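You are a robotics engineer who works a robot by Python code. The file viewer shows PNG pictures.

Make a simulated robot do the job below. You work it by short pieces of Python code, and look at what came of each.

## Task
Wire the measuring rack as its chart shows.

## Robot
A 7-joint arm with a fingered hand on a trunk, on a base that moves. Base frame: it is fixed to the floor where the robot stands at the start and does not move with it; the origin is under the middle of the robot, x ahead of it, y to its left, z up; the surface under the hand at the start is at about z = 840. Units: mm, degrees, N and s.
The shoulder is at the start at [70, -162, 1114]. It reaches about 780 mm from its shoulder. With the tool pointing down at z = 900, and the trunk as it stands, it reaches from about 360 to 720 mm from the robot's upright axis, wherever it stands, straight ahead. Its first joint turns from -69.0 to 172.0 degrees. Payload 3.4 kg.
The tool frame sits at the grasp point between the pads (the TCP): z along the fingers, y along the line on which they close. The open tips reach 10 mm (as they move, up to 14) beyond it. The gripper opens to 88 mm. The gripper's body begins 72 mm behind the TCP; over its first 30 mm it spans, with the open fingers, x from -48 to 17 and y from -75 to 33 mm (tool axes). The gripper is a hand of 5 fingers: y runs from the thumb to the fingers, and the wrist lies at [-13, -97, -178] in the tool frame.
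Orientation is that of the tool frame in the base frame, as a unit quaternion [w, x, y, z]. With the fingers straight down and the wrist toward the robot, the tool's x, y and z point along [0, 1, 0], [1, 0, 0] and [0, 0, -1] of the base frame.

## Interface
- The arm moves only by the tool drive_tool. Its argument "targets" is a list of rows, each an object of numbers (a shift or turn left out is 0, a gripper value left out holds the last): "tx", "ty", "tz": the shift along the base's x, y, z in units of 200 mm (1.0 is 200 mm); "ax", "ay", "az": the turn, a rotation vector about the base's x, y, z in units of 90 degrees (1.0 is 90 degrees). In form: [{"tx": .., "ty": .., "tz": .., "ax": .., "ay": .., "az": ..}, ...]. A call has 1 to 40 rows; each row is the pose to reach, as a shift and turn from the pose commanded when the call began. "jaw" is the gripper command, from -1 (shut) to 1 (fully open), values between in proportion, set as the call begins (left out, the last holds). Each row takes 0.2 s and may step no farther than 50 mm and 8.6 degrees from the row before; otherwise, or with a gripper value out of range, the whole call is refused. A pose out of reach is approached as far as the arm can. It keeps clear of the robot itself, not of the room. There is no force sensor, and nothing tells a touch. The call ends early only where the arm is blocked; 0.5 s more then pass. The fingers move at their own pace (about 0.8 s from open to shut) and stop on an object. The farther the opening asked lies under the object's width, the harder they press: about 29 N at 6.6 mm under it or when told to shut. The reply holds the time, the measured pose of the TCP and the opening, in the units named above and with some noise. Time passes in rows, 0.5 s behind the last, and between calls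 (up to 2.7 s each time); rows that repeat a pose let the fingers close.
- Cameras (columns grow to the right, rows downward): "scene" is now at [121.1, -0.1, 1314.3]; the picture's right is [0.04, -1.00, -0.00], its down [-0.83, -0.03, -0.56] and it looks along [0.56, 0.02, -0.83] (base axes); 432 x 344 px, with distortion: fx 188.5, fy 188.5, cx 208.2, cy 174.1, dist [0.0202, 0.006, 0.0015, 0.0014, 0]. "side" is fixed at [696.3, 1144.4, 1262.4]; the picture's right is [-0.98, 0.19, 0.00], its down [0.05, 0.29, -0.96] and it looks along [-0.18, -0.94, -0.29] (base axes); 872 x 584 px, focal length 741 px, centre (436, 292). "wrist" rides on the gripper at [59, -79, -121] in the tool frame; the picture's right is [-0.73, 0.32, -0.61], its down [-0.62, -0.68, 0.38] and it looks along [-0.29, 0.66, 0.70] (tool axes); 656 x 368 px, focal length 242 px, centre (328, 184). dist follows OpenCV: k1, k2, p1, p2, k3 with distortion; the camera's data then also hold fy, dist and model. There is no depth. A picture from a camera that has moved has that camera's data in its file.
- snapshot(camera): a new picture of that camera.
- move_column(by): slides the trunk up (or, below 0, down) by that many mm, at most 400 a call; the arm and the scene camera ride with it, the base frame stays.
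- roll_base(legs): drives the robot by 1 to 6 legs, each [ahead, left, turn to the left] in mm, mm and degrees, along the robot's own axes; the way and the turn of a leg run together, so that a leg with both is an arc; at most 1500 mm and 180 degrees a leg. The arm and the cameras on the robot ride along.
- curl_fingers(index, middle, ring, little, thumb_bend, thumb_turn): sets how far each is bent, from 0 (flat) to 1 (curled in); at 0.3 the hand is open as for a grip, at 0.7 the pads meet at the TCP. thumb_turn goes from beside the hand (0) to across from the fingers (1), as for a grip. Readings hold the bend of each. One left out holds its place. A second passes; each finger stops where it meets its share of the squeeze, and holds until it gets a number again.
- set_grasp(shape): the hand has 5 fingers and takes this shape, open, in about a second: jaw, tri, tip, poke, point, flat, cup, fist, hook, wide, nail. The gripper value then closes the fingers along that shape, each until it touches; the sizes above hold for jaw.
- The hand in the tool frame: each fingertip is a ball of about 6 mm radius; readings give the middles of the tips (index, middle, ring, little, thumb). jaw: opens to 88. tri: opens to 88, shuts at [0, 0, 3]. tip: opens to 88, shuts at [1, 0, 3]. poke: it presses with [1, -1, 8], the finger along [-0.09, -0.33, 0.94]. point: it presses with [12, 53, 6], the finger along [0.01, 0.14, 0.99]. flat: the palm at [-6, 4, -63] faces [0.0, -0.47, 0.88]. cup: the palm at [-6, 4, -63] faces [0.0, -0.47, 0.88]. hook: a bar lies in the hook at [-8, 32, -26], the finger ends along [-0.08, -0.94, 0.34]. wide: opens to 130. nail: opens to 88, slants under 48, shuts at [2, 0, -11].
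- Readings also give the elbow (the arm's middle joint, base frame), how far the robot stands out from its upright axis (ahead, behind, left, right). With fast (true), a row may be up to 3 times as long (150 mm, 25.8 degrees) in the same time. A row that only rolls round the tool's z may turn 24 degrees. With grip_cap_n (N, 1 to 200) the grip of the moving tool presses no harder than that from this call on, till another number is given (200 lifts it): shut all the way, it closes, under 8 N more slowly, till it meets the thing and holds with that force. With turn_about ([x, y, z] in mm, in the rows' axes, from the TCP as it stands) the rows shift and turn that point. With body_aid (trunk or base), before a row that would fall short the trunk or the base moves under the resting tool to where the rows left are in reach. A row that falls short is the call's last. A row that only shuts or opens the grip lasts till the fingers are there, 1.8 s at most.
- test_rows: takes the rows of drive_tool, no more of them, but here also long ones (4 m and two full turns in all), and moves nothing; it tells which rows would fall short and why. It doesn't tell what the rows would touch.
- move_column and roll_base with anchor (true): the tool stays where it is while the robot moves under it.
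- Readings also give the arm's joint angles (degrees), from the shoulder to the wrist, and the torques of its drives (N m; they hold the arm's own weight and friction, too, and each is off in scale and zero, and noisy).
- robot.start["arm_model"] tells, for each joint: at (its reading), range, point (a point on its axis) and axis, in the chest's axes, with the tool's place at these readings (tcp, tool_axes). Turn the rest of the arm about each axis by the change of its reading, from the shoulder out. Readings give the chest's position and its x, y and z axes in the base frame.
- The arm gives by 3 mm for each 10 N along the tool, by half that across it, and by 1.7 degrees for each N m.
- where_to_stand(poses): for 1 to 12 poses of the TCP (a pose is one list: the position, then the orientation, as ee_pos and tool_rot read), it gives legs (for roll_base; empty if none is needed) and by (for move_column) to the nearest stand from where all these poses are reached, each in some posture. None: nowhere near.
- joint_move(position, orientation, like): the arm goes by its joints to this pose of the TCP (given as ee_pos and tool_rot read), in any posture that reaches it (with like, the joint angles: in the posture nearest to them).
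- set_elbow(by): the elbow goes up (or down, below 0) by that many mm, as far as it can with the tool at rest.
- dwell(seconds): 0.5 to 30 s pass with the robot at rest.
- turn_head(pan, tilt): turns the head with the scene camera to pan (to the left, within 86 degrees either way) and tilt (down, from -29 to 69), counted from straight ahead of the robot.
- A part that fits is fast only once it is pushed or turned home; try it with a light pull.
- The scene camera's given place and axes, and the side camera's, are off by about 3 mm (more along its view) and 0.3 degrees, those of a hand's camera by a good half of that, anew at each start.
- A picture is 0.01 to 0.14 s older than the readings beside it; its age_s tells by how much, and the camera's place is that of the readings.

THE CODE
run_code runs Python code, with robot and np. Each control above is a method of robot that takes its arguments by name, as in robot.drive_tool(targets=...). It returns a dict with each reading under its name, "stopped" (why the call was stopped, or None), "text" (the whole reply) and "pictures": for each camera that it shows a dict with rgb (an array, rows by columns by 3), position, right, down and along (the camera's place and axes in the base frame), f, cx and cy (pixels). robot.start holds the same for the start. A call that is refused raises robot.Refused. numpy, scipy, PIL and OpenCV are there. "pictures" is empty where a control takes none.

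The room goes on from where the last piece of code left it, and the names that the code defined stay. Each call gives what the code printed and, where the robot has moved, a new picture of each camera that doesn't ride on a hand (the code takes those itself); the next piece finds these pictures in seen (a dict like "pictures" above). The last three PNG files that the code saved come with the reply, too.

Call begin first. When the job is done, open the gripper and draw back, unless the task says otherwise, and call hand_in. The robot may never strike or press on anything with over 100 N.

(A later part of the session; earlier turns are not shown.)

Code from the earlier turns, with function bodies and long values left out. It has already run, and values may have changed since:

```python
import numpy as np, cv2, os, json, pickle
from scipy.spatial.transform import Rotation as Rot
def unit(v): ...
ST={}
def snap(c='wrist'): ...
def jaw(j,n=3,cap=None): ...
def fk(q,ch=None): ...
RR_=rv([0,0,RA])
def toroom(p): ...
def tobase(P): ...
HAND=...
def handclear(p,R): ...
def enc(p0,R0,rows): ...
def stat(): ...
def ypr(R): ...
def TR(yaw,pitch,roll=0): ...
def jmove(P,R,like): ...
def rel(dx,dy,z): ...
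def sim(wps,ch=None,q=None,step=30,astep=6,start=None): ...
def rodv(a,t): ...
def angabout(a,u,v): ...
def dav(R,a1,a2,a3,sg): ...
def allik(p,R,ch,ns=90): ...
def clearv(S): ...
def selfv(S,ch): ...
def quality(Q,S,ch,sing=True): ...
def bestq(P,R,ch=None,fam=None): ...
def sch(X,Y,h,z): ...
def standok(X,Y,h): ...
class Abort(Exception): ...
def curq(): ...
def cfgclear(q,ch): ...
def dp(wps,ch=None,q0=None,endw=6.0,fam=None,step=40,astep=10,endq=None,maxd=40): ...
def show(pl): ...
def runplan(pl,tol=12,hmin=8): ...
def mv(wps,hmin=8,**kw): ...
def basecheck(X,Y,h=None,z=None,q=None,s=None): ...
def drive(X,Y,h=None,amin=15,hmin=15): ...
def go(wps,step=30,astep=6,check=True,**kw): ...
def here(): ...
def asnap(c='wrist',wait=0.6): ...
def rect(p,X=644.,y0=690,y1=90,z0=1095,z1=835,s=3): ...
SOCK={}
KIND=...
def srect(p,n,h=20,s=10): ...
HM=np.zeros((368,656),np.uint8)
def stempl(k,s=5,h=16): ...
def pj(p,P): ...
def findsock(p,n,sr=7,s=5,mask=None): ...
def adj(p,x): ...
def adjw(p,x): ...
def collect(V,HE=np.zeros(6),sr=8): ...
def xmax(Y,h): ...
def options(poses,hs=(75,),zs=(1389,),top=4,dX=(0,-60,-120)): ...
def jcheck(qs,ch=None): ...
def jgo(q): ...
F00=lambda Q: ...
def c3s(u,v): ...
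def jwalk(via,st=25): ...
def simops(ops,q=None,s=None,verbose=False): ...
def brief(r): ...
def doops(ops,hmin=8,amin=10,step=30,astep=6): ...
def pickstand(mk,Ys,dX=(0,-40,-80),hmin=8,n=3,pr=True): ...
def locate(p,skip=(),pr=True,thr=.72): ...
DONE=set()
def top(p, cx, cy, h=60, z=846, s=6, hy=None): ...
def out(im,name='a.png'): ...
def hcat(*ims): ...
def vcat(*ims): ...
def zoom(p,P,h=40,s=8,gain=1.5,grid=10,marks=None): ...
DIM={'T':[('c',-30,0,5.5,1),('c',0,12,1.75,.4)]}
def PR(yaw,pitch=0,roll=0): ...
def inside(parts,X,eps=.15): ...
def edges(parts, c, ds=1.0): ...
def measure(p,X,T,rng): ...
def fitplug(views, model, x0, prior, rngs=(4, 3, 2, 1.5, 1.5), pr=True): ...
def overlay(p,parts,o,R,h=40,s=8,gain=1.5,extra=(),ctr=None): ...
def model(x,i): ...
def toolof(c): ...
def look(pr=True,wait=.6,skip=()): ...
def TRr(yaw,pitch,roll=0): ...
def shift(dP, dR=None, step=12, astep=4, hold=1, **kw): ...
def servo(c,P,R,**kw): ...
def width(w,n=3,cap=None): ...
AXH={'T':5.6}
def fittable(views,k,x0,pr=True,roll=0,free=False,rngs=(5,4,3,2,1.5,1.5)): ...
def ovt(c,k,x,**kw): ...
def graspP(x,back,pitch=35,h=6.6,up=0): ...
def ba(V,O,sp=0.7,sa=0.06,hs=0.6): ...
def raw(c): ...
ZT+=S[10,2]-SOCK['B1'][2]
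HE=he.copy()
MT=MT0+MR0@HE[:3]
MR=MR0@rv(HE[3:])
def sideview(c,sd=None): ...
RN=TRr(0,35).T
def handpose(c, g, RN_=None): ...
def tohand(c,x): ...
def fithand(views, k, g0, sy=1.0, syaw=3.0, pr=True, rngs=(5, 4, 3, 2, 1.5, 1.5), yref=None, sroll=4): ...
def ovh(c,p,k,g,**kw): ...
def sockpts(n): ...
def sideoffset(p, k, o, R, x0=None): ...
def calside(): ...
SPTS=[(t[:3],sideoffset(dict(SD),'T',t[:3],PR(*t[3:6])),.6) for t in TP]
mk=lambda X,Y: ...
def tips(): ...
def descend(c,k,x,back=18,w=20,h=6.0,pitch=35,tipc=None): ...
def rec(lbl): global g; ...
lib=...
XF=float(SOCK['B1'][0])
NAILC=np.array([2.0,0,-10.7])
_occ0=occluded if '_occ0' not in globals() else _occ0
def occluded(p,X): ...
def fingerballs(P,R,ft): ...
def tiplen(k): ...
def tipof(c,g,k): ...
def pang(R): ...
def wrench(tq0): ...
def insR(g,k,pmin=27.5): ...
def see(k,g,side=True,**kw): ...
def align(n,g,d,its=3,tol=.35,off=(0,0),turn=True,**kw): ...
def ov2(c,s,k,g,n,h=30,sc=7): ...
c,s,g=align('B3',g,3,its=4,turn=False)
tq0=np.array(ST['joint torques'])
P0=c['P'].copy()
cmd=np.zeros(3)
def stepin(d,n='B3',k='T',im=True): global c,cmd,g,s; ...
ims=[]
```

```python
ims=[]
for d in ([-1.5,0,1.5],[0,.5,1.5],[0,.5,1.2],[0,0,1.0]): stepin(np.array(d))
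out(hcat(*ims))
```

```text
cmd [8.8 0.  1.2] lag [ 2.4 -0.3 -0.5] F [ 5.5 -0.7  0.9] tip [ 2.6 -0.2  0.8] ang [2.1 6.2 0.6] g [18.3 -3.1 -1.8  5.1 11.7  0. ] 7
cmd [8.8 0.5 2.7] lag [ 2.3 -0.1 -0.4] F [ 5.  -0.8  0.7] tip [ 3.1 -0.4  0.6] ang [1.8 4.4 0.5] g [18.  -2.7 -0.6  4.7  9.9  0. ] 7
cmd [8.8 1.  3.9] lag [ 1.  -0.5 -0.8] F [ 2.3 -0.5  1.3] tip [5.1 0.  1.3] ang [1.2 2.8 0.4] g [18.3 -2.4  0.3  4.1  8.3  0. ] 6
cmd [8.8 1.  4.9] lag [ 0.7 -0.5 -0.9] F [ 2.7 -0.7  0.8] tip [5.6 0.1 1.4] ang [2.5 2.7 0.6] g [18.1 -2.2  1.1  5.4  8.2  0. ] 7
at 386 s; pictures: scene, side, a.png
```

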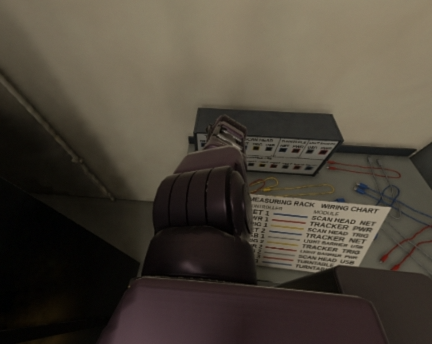

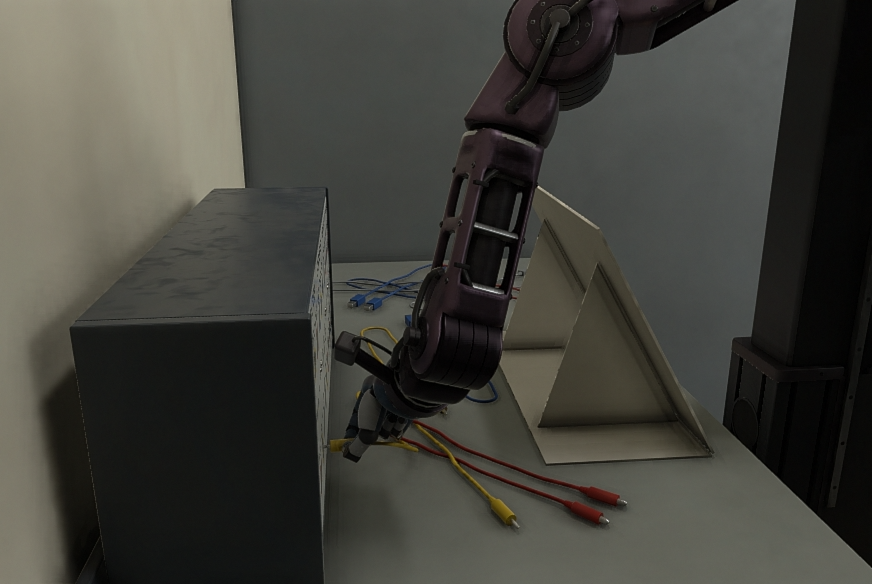

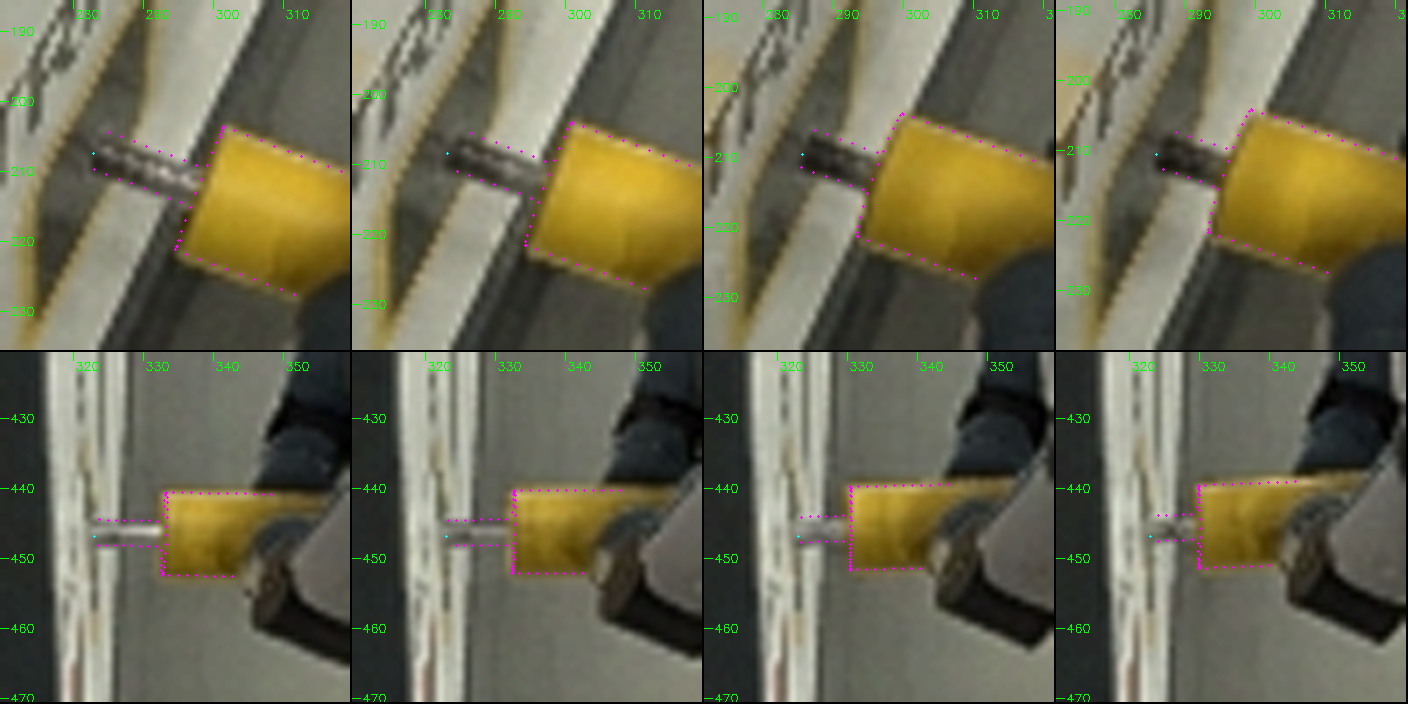

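```python
ims=[]
for d in ([2.5,0,0],[2.5,0,0],[2.5,0,0],[2,0,0]): stepin(np.array(d))
out(hcat(*ims))
```

```text
cmd [11.3  1.   4.9] lag [ 2.4 -0.4 -0.6] F [ 3.7 -0.9  0.2] tip [ 6.1 -0.   1.2] ang [1.6 2.1 0.4] g [17.9 -2.4  0.7  4.6  7.6  0. ] 5
cmd [13.8  1.   4.9] lag [ 3.2  0.  -0.6] F [ 8.  -0.4 -0.5] tip [ 6.9 -0.   1.4] ang [2.7 2.4 0.6] g [17.1 -2.5  0.2  5.8  7.9  0. ] 6
cmd [16.3  1.   4.9] lag [ 4.2 -0.1 -0.7] F [ 7.8 -0.8 -0.3] tip [7.4 0.4 2. ] ang [3.8 5.3 0.7] g [16.2 -2.5 -0.2  6.8 10.7  0. ] 6
cmd [18.3  1.   4.9] lag [ 5.1 -0.1 -0.8] F [ 9.4 -0.5  0.2] tip [7.9 0.2 1.8] ang [3.2 4.6 0.7] g [15.6 -2.3 -0.3  6.3 10.1  0. ] 5
at 391 s; pictures: scene, side, a.png
```

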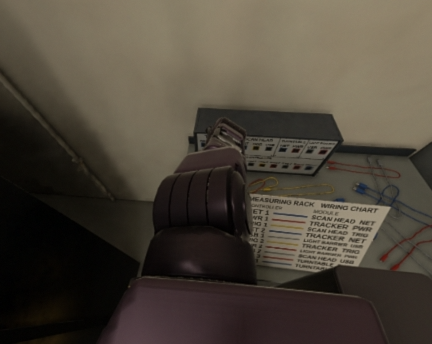

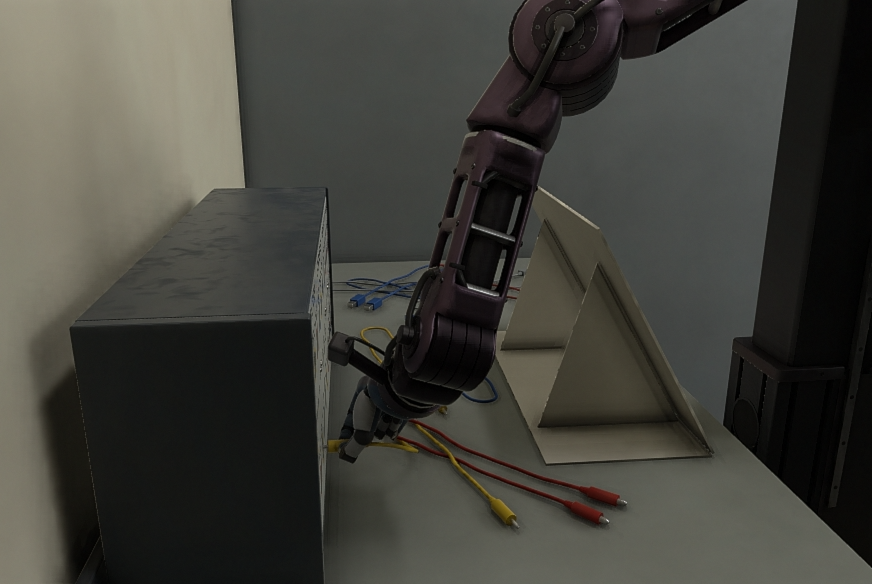

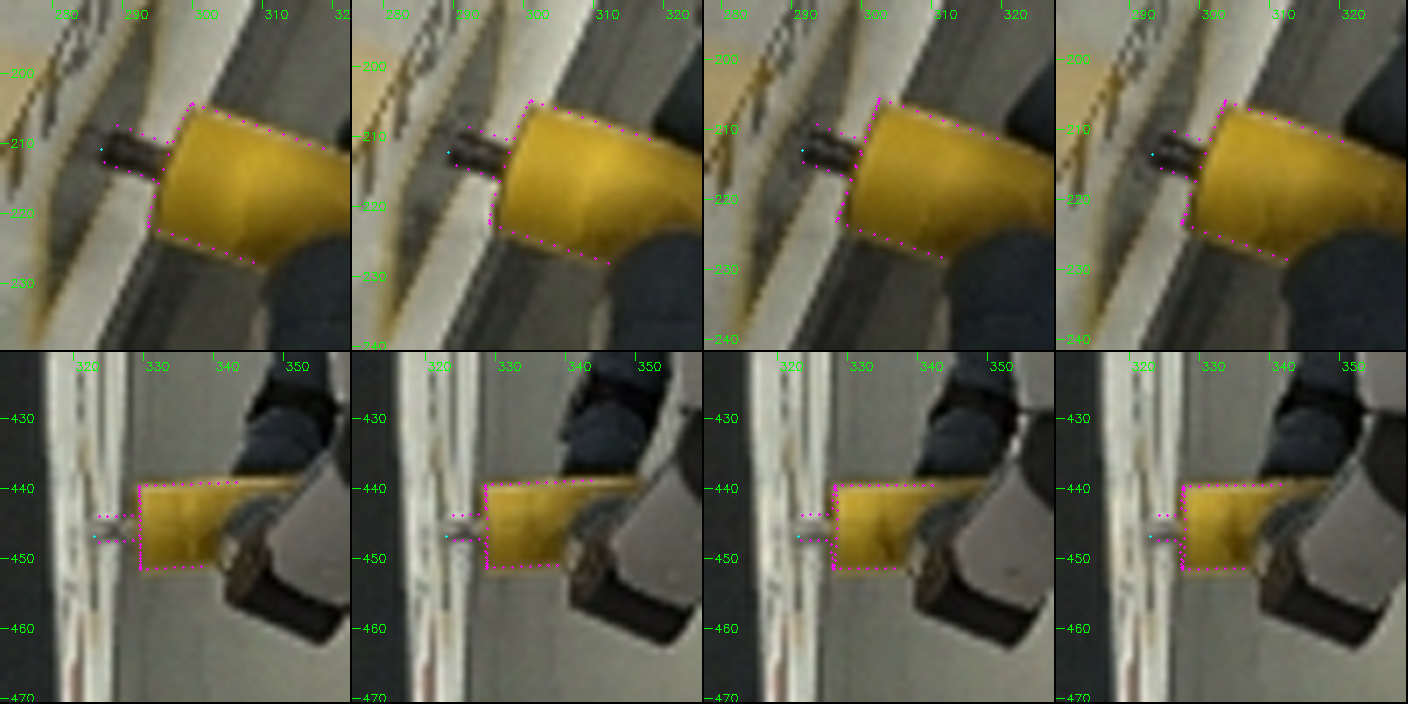

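```python
ims=[]
jaw(-1,2,cap=16)
for d in ([1.5,0,-.5],[1.5,0,0],[1.5,0,0]): stepin(np.array(d));print('   cam gap',round(XF-toroom(c['position'])[0],1),tips())
out(hcat(*ims))
```

```text
cmd [19.8  1.   4.4] lag [ 5.5 -0.4 -0.7] F [10.7 -0.9 -0.1] tip [8.3 0.8 2.2] ang [3.  4.7 0.5] g [15.6 -2.7 -1.5  6.1 10.2  0. ] 4
   cam gap 22.1 (5.3, [2.3, 7.0, -9.8], [2.0, -11.0, -11.5])
cmd [21.3  1.   4.4] lag [ 4.3 -0.8 -0.7] F [ 8.4 -0.6  0.5] tip [10.6 -0.5  0.2] ang [-1.6 -2.   0.1] g [14.8 -2.1 -1.2  1.4  3.6  0. ] 4
   cam gap 19.2 (5.3, [2.3, 7.0, -9.8], [2.0, -11.0, -11.5])
cmd [22.8  1.   4.4] lag [ 4.5 -0.6 -1. ] F [10.1 -2.  -1.1] tip [-138.4    7.2   14.3] ang [-1.6 -3.9  0.2] g [-109.2   -2.1  -87.7    1.4    1.6    0. ] 3
   cam gap 18.0 (5.3, [2.3, 7.0, -9.8], [2.0, -11.0, -11.5])
at 394 s; pictures: scene, side, a.png
```

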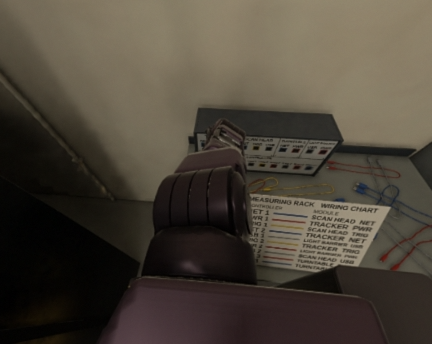

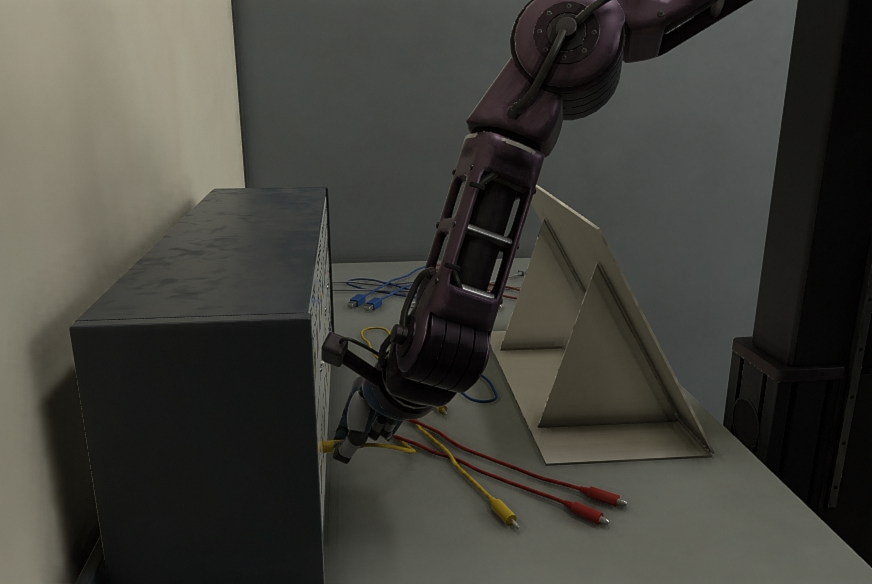

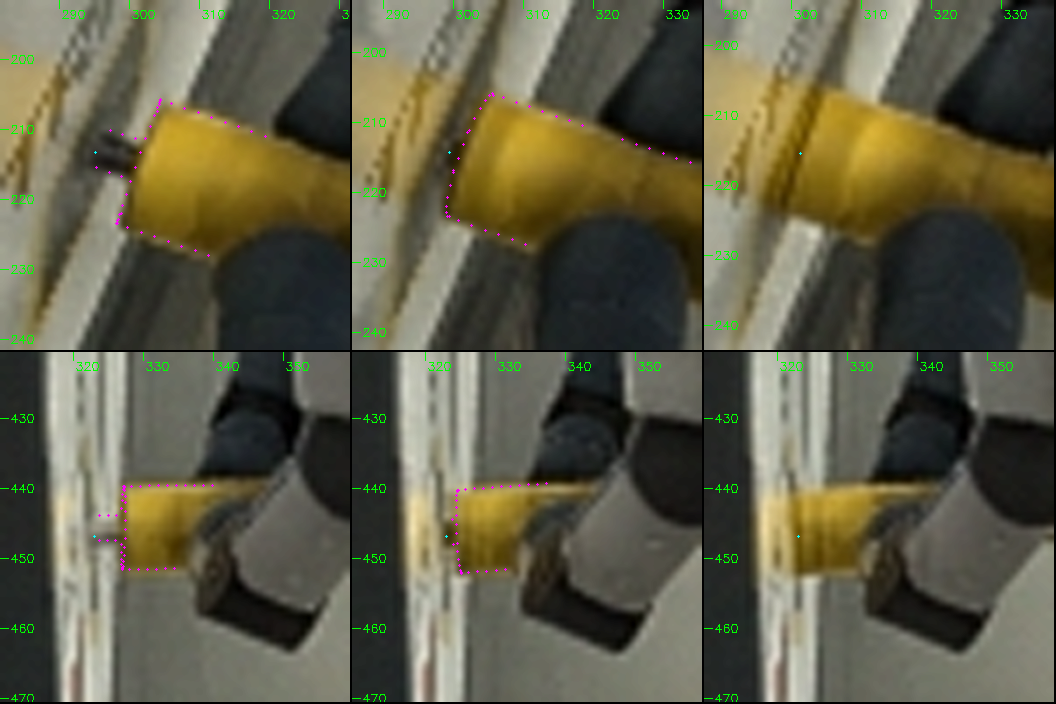

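```python
ims=[]
def stepv(d,n):
    global c,s,cmd
    shift(d,step=2);cmd=cmd+d;c=look(pr=False,wait=.5);s=sideview(c)
    print('cmd',cmd.round(1),'lag',(cmd-(c['P']-P0)).round(1),'F',wrench(tq0).round(1),'X',c['P'][0].round(1))
    ims.append(vcat(zoom(c,SOCK[n]-[8,0,0],22,7,gain=2),zoom(s,SOCK[n]-[12,0,0],22,7,gain=2)))
for d in ([1.5,0,0],[-7,0,0],[-3,0,0]): stepv(np.array(d,float),'B3')
shift([2.5,0,0]);cmd=cmd+[2.5,0,0];width(22,5);stepv(np.array([0,0,0.]),'B3')
stepv(np.array([-3,0,18.]),'B3')
out(hcat(*ims))
```

```text
cmd [24.3  1.   4.4] lag [ 5.7 -0.8 -0.9] F [12.  -1.  -1.2] X 633.4
cmd [17.3  1.   4.4] lag [1.4 0.6 0.4] F [ 0.6 -1.8  0.9] X 630.8
cmd [14.3  1.   4.4] lag [-3.1 -0.3 -0.3] F [-4.5 -1.5  1.1] X 632.3
cmd [16.8  1.   4.4] lag [ 0.3  0.2 -0.8] F [ 0.3  0.1 -0.3] X 631.3
cmd [13.8  1.  22.4] lag [ 0.1  0.9 -0.3] F [-0.   0.2 -0.3] X 628.6
at 404 s; pictures: scene, side, a.png
```

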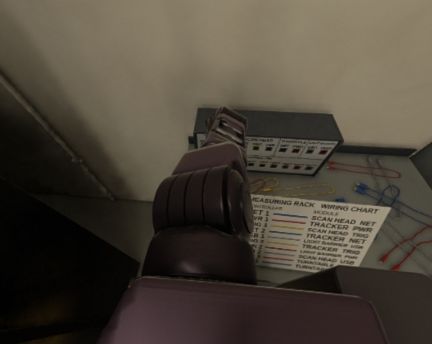

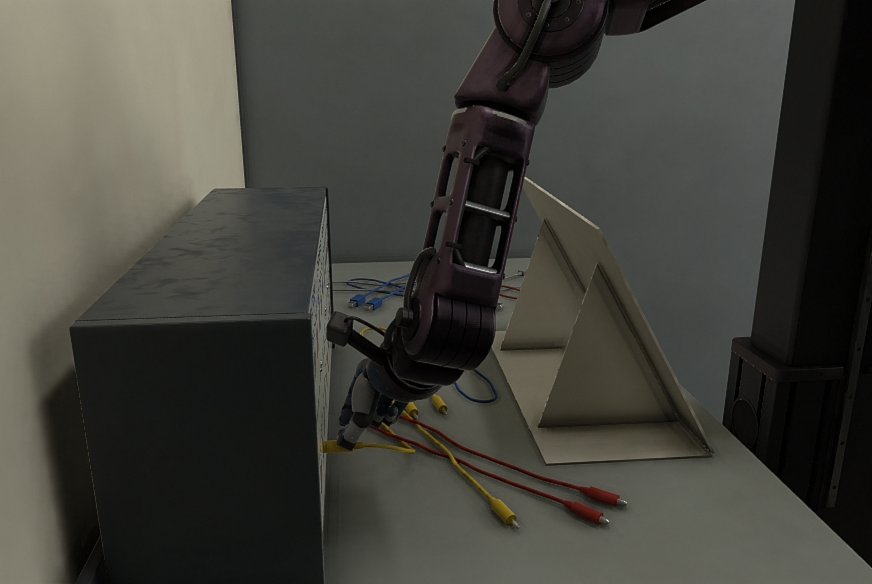

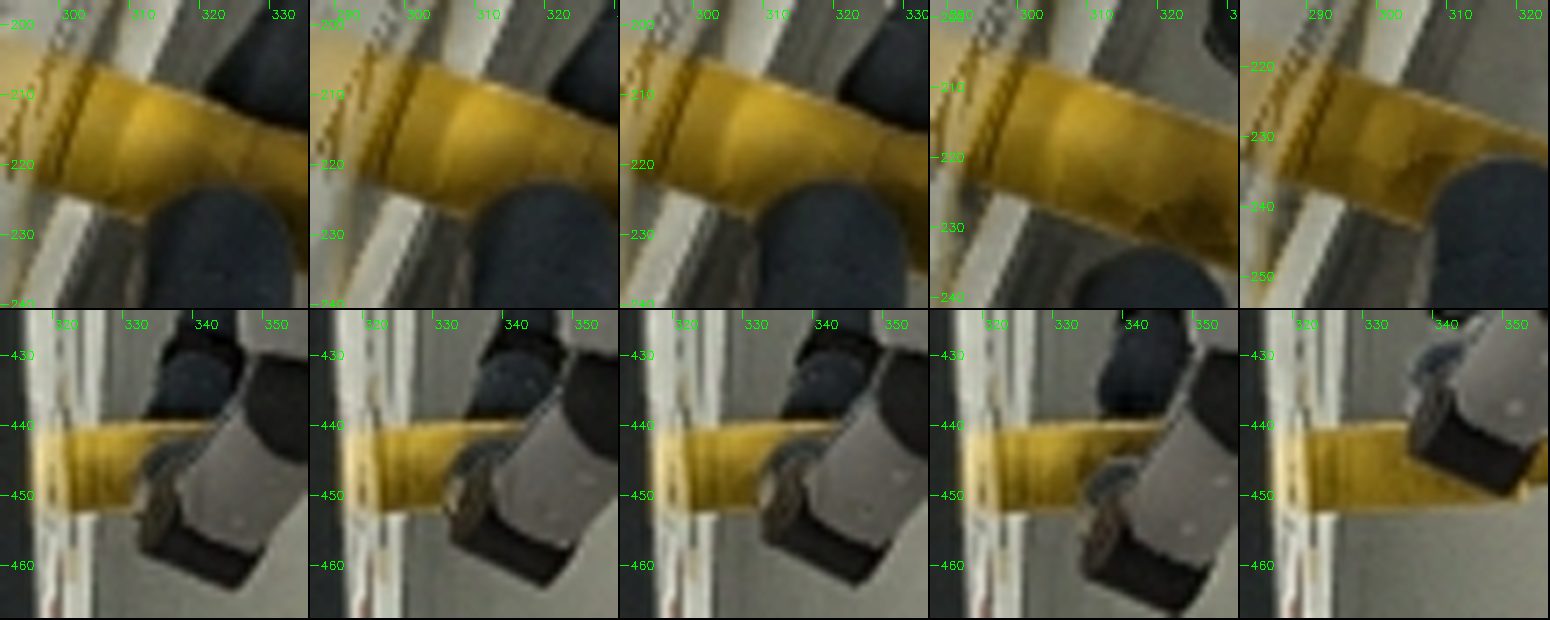

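```python
DONE.add('B3')
doops([('go',([600,530,950],TR(0,30)),([575,480,940],TR(30,30)))]);c=look();s=sideview(c)
model=lambda x,i:(DIM['T'],SOCK['B3']+x[:3],PR(x[3],x[4]),dict(c))
xs=fitplug([c],model,[0,0,0,0,0],lambda x:x/np.array([3,.1,.1,.3,.3]));print(xs)
o=SOCK['B3']+[xs[0],0,0];uv=sideoffset(snap('side'),'T',o,PR(0));print(uv,pj(s,o)[0])
out(hcat(overlay(c,DIM['T'],o,PR(0),h=40,s=7,gain=2),overlay(s,DIM['T'],o,PR(0),h=40,s=7,gain=2),top(c,540,440,140,z=ZT+3,s=2,hy=180)))
```

```text
loc ['T3', 'T4', 'T5', 'T6', 'T7', 'T8', 'T9', 'T10', 'B2', 'B4', 'B5', 'B9', 'B10'] [ 0.84  0.46 -0.29 -0.05 -0.02 -0.  ] rms 0.13
fit n [70] med 0.28
[ 0.26 -0.05  0.    0.1   3.26]
[322.99 446.44] [322.71 446.88]
at 407 s; pictures: scene, side, a.png
```

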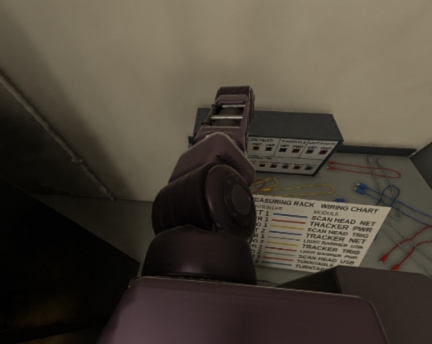

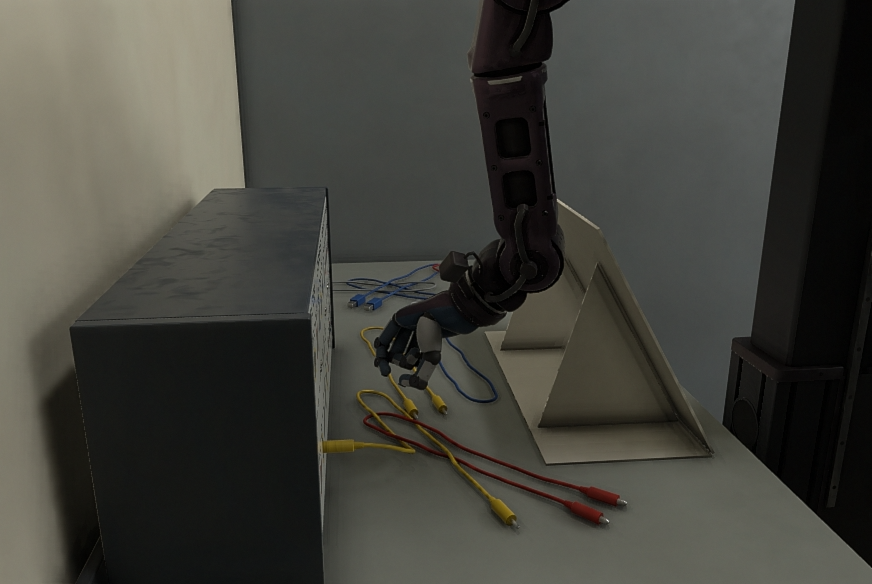

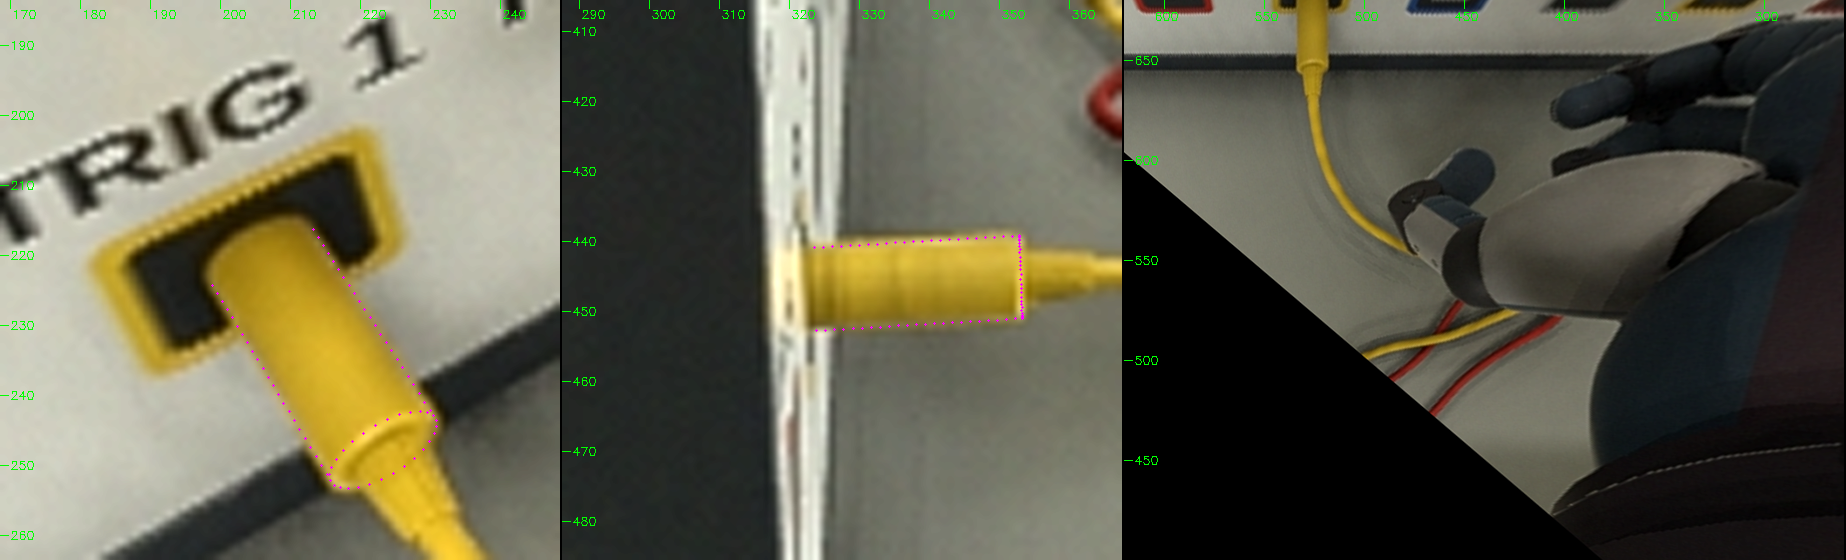

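```python
SPTS.append((o,uv,.4));SDX=calside()
def savecal(): pickle.dump(dict(SOCK=SOCK,KIND=KIND,HE=HE,MT=MT,MR=MR,ZT=ZT,SDX=SDX,SPTS=SPTS,DIM=DIM,AXH=AXH,DONE=DONE),open('cal.pkl','wb'))
savecal()
def plan(y0=-100,y1=700,x0=330,x1=650,s=2):
    return top(adj(snap('side'),SDX),(x0+x1)//2,(y0+y1)//2,(x1-x0)//2,z=ZT+3,s=s,hy=(y1-y0)//2)
doops([('go',([580,480,1060],TR(30,25)))]);c=look()
out(vcat(plan(),top(c,490,300,160,z=ZT+3,s=2,hy=400)))
```

```text
side [-0.49  1.72 -2.07 -0.11  0.14 -0.02] res [[0.3, -0.2], [-0.2, -0.1], [0.0, 0.1], [-0.0, 0.1]]
loc ['T2', 'T3', 'T4', 'T5', 'T9', 'T10', 'B1', 'B2', 'B4'] [ 0.43 -0.62 -0.25 -0.09 -0.01 -0.06] rms 0.13
at 410 s; pictures: scene, side, a.png
```

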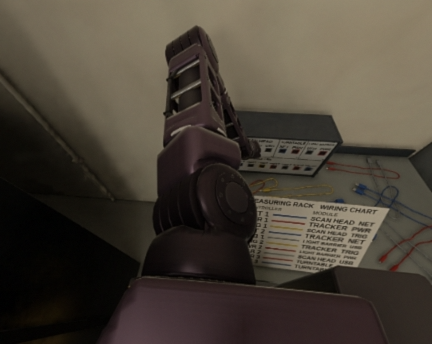

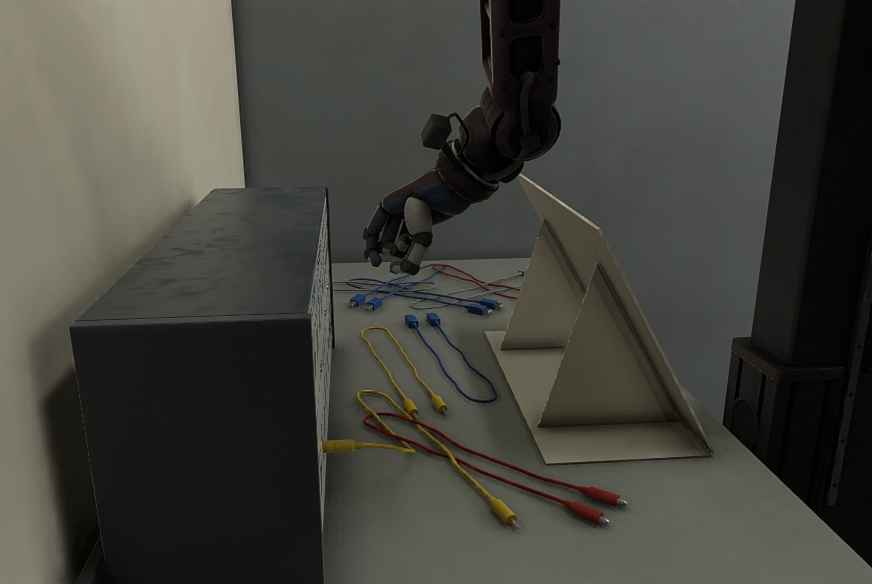

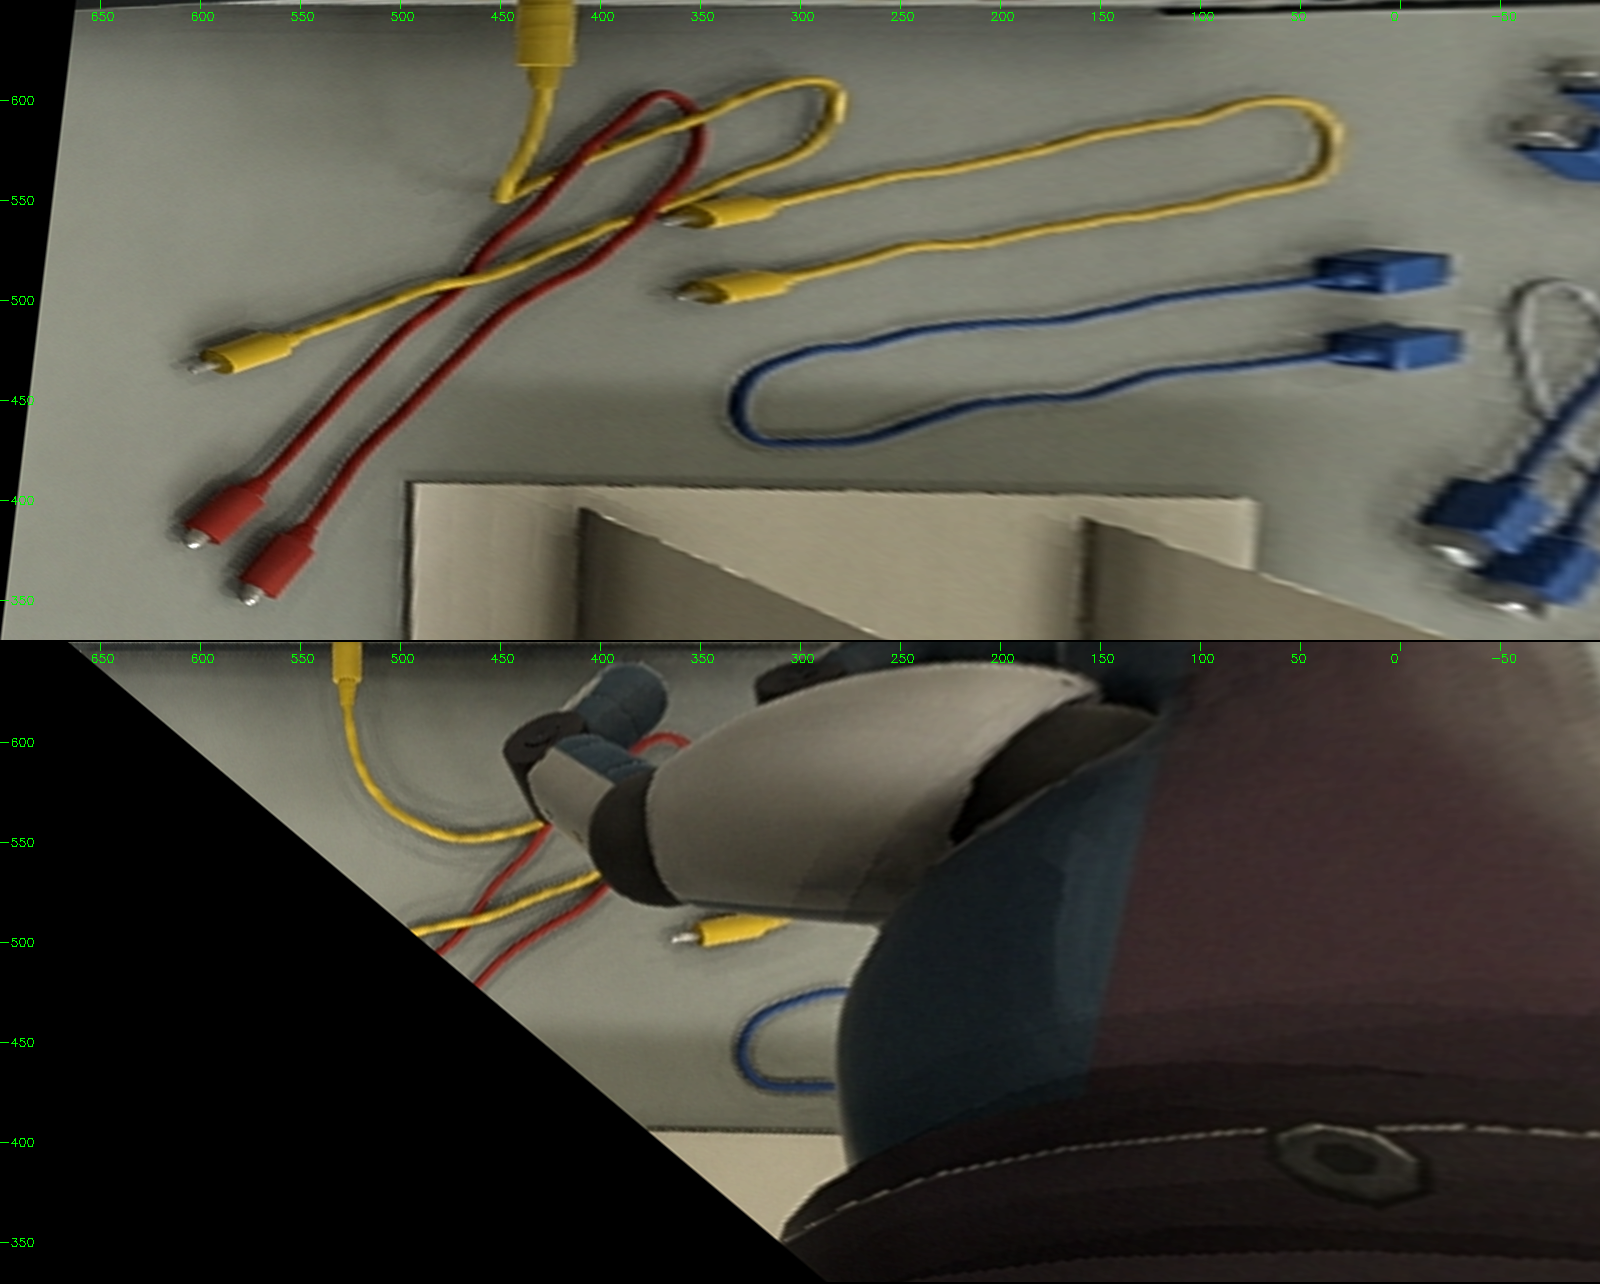

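```python
HAND[-1]=((-33,20,-34),9);HAND[7]=((0,-32,-62),17);HP=np.array([h[0] for h in HAND],float);HR=np.array([h[1] for h in HAND],float)
def dchart(P):
    a=np.array([215,840.]);b=np.array([368,1108.]);n=unit([-(b-a)[1],(b-a)[0]]);Q=P[:,[0,2]]
    def seg(Q,a,b):
        t=np.clip((Q-a)@(b-a)/((b-a)@(b-a)),0,1);return np.linalg.norm(Q-a-t[:,None]*(b-a),axis=1)
    c=np.array([338,1055.]);e=np.array([398,842.])
    dy=np.maximum(np.maximum(66-P[:,1],P[:,1]-496),0)
    d1=np.hypot(np.minimum(seg(Q,a,b),seg(Q,a,np.array([410,842.]))),dy)
    ins=((Q-a)@n<0)&((Q-c)@unit([213,60])<0)&(Q[:,1]<1055)
    d2=np.hypot(np.where(ins,0,seg(Q,c,e)),np.maximum(np.minimum(np.abs(P[:,1]-408),np.abs(P[:,1]-154))-4,0))
    return np.minimum(d1,d2)
def gP(x,back=22,pitch=35,h=7,up=0):
    R=TRr(x[2],pitch);g=np.array([x[0],x[1],ZT+h+up])-PR(x[2])[:,0]*back;return g-R@NAILC,RR_@R
for x_ in ([383,599,134],[357,572,138],[469.9,595,109],[543,358,99],[504,352,100]):
    print(x_,handclear(tobase(gP(x_)[0]),gP(x_)[1]));options([gP(x_)],hs=(90,),zs=(1350,1420),dX=(0,-50))
```

```text
[383, 599, 134] {'chart': 19.4, 'rack': 176.0, 'table': -3.7, 'back': 344.0, 'right': 877.2}
(0, 0) 2 30 286 90 1350 [  47.   64. -139.   91.  -50.  -59. -151.]
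(0, 1) 2 30 286 90 1350 [  47.   64. -139.   91.  130.   59.   29.]
(1, 0) 2 30 326 90 1350 [ 167.  110.  115.   93.  -63.  -44. -165.]
(1, 1) 2 30 286 90 1350 [160. 115. 134.  91. 121.  32.   4.]
[357, 572, 138] {'chart': 0.4, 'rack': 199.2, 'table': -3.7, 'back': 367.2, 'right': 852.4}
(0, 0) -10 30 260 90 1350 [  47.   63. -139.   94.  -51.  -59. -154.]
(0, 1) -10 30 260 90 1350 [  47.   63. -139.   94.  129.   59.   26.]
(1, 0) -10 -20 260 90 1350 [ 168.  111.  124.   86.  -71.  -31. -160.]
(1, 1) -10 30 260 90 1350 [161. 115. 133.  94. 121.  32.  -0.]
[469.9, 595, 109] {'chart': 52.3, 'rack': 113.4, 'table': -3.7, 'back': 281.4, 'right': 873.2}
(0, 0) 11 30 278 90 1350 [  42.   67. -129.   88.  -32.  -58. -147.]
(0, 1) 11 30 278 90 1350 [  42.   67. -129.   88.  148.   58.   33.]
(1, 0) 11 30 358 90 1350 [ 159.  109.  121.   91.  -48.  -53. -157.]
(1, 1) 11 30 358 90 1350 [159. 109. 121.  91. 132.  53.  23.]
[543, 358, 99] {'chart': 87.7, 'rack': 52.8, 'table': -3.7, 'back': 220.8, 'right': 642.6}
(0, 0) 31 30 160 90 1350 [  -6.   74.  -86.   82.  -44.  -56. -137.]
(0, 1) 30 30 160 90 1350 [-18.  73. -69.  82. 134.  53.  39.]
(1, 0) 27 30 280 90 1350 [ 142.  113.  117.   75.  -60.  -62. -126.]
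(1, 1) 27 30 280 90 1350 [142. 113. 117.  75. 120.  62.  54.]
[504, 352, 100] {'chart': 60.5, 'rack': 90.5, 'table': -3.7, 'back': 258.5, 'right': 635.8}
(0, 0) 20 30 114 90 1350 [   6.   73.  -93.   89.  -37.  -59. -147.]
(0, 1) 20 30 114 90 1350 [  6.  73. -93.  89. 143.  59.  33.]
(1, 0) 18 30 154 90 1350 [ 152.  110.  125.   89.  -45.  -56. -150.]
(1, 1) 18 30 154 90 1350 [152. 110. 125.  89. 135.  56.  30.]
at 410 s; pictures: none, as the robot has not moved
```

```python
for x_ in ([383,599,134],[357,572,138]):
  for nm,(P,R) in [('p-25',gP(x_,16,-25)),('p-40',gP(x_,16,-40)),('rev0',(gP(x_,16,0)[0],TR(x_[2]-180,0))),('rev-15',(gP(x_,16,0)[0],TR(x_[2]-180,-15)))]:
    r=[]
    for z in (1340,1420):
      for Y in range(450,830,40):
        for dX in (0,-60,-120,-180):
            X=xmax(Y,90)+dX;sc,q=bestq(P,R,sch(X,Y,90,z),fam=F00)
            if q is not None: r.append((sc,X,Y,z,q.round(0)))
    r.sort(key=lambda a:-a[0]);print(x_,nm,handclear(tobase(P),R)['chart'],*(r[0] if r else ['-']))
```

```text
[383, 599, 134] p-25 39.0 13.2 -90 450 1340 [  39.   76. -128.  103.   -3.  -67.  138.]
[383, 599, 134] p-40 56.0 30.3 -190 530 1340 [  18.   76. -115.   85.   -2.  -61.  133.]
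[383, 599, 134] rev0 59.0 29.8 30 450 1340 [ -13.   73.  -42.   90.  101.  -61. -142.]
[383, 599, 134] rev-15 54.1 25.3 -50 610 1420 [-20.  56. -53.  35. 139. -64. 147.]
[357, 572, 138] p-25 2.8 3.8 -90 450 1340 [  44.   71. -143.  107.   -8.  -74.  147.]
[357, 572, 138] p-40 21.3 19.7 -190 530 1340 [  17.   75. -121.   90.   -8.  -68.  139.]
[357, 572, 138] rev0 33.4 34.6 30 450 1340 [ -16.   74.  -46.   97.   95.  -56. -137.]
[357, 572, 138] rev-15 28.8 30.3 -60 650 1420 [-32.  54. -43.  39. 134. -59. 141.]
at 410 s; pictures: none, as the robot has not moved
```

```python
doops([('go',([570,500,1060],TR(45,20)))])
mk=lambda X,Y:[('base',X,Y),('go',([560,Y-20,1030],TR(70,10)))]
doops([('base',0,60),('go',([560,-20,1030],TR(70,10)))]);stat()
H1=look()
doops([('go',([600,-170,1030],TR(60,10)))]);H2=look();stat()
doops([('base',-60,-50),('go',([440,-260,1030],TR(60,5)))]);H3=look();stat()
ims=[top(p,490,-150,330,z=ZT+3,s=1,hy=270) for p in (H1,H2,H3)]
out(hcat(*ims))
```

```text
t 415.8 P [ 559.9  -21.7 1030.1] ypr [69.9 10.   0.1] q [ -53.   93.  -75.  103.  -29.  -56. -115.] elb [ 468.  134. 1411.] w 23.2 stand [   2.   59.   91. 1425.] clr ('chart', 115.1)
loc ['T10', 'B10'] [ 0.04  0.06 -0.1   0.    0.    0.  ] rms 0.01
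loc [] [0. 0. 0. 0. 0. 0.] rms None
t 418.6 P [ 599.4 -169.9 1030.7] ypr [60.1  9.8  0.1] q [-51.  75. -93.  73. -42. -51. -84.] elb [ 448.   52. 1357.] w 23.2 stand [   0.   58.   91. 1425.] clr ('chart', 182.8)
loc [] [0. 0. 0. 0. 0. 0.] rms None
t 422.6 P [ 439.7 -258.2 1030.8] ypr [60.2  5.3  0.2] q [ -48.   80.  -92.  100.  -31.  -62. -107.] elb [ 398.  -36. 1373.] w 23.2 stand [ -61.  -50.   90. 1425.] clr ('right', 159.3)
at 423 s; pictures: scene, side, a.png
```

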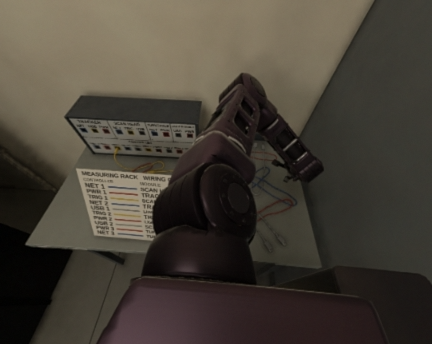

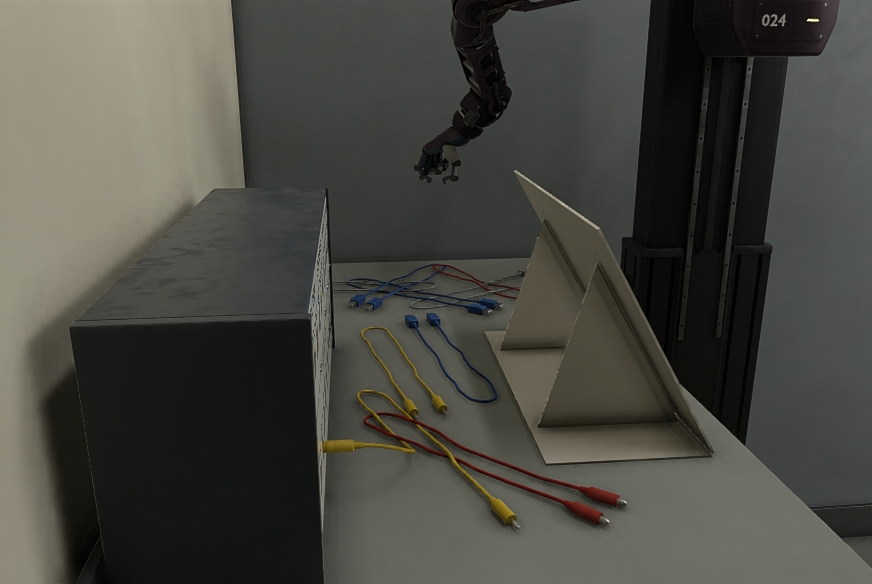

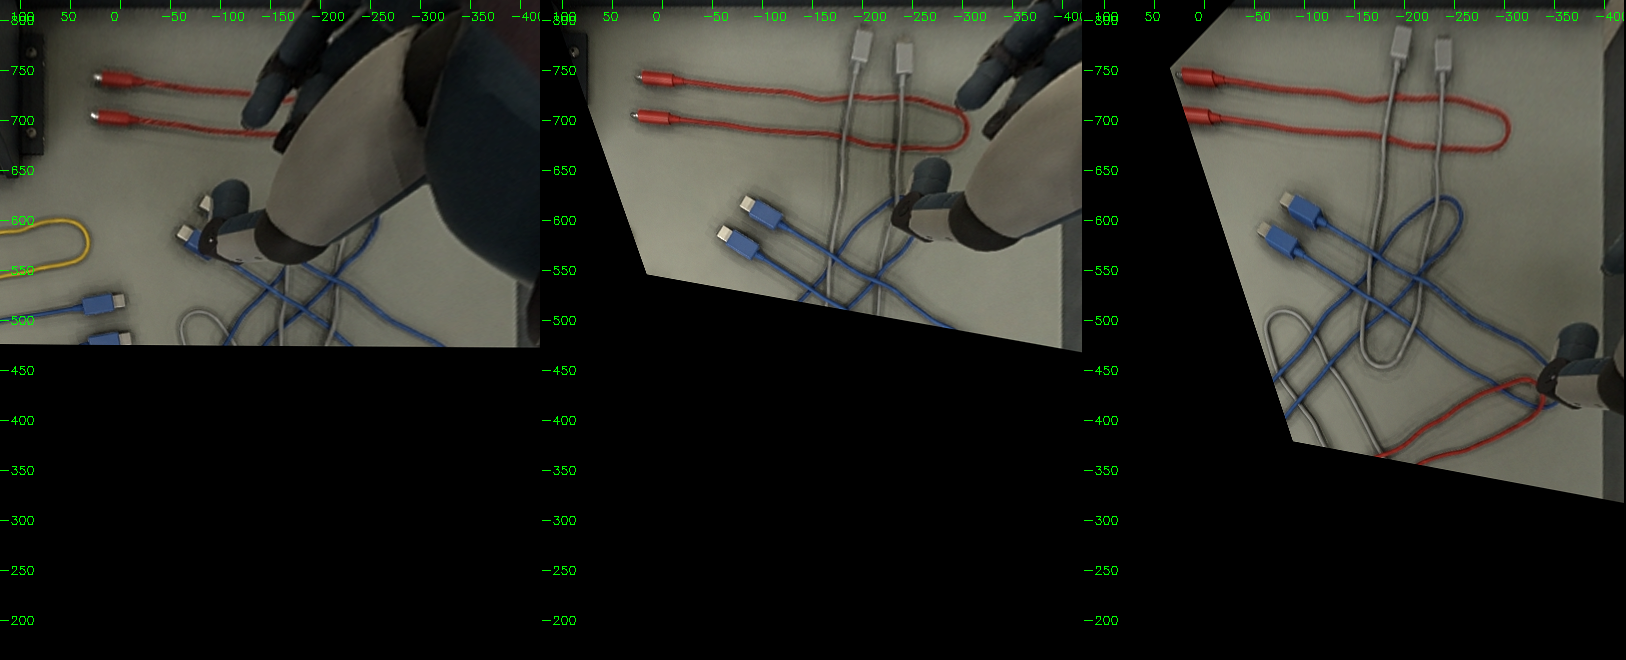

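```python
doops([('go',([460,-230,1060],TR(60,-5,15))),('base',-200,-50)]);H4=look(pr=False);stat()
doops([('base',-290,-60)]);H5=look(pr=False)
def mosaic(L,cx,cy,h,hy,s):
    X,Y=np.meshgrid(cx+h-(np.arange(2*h*s)+.5)/s,cy+hy-(np.arange(2*hy*s)+.5)/s,indexing='ij');P=np.stack([X,Y,np.full_like(X,ZT+3)],-1)
    bestw=np.zeros(X.shape);o=None;hm=cv2.dilate(HM,np.ones((25,25),np.uint8));hm[230:330,285:360]=1
    for p in L:
        im=top(p,cx,cy,h,ZT+3,s,hy);uv,d=pj(p,P);ok=(d>5)&(uv[...,0]>2)&(uv[...,0]<653)&(uv[...,1]>2)&(uv[...,1]<365)
        ok&=hm[np.clip(uv[...,1],0,367).astype(int),np.clip(uv[...,0],0,655).astype(int)]==0
        w=ok/np.linalg.norm(P-toroom(p['position']),axis=-1)
        if o is None: o=im*(im[...,1:2]==255)
        o[w>bestw]=im[w>bestw];bestw=np.maximum(bestw,w)
    return o
out(mosaic([H1,H2,H3,H4,H5],490,-170,330,250,2))
```

```text
t 426.2 P [ 321.3 -232.2 1060. ] ypr [59.6 -5.4 14.7] q [-50.  92. -94.  96. -59. -43. -86.] elb [ 267.    7. 1415.] w 23.2 stand [-197.  -51.   90. 1424.] clr ('right', 190.1)
at 428 s; pictures: scene, side, a.png
```

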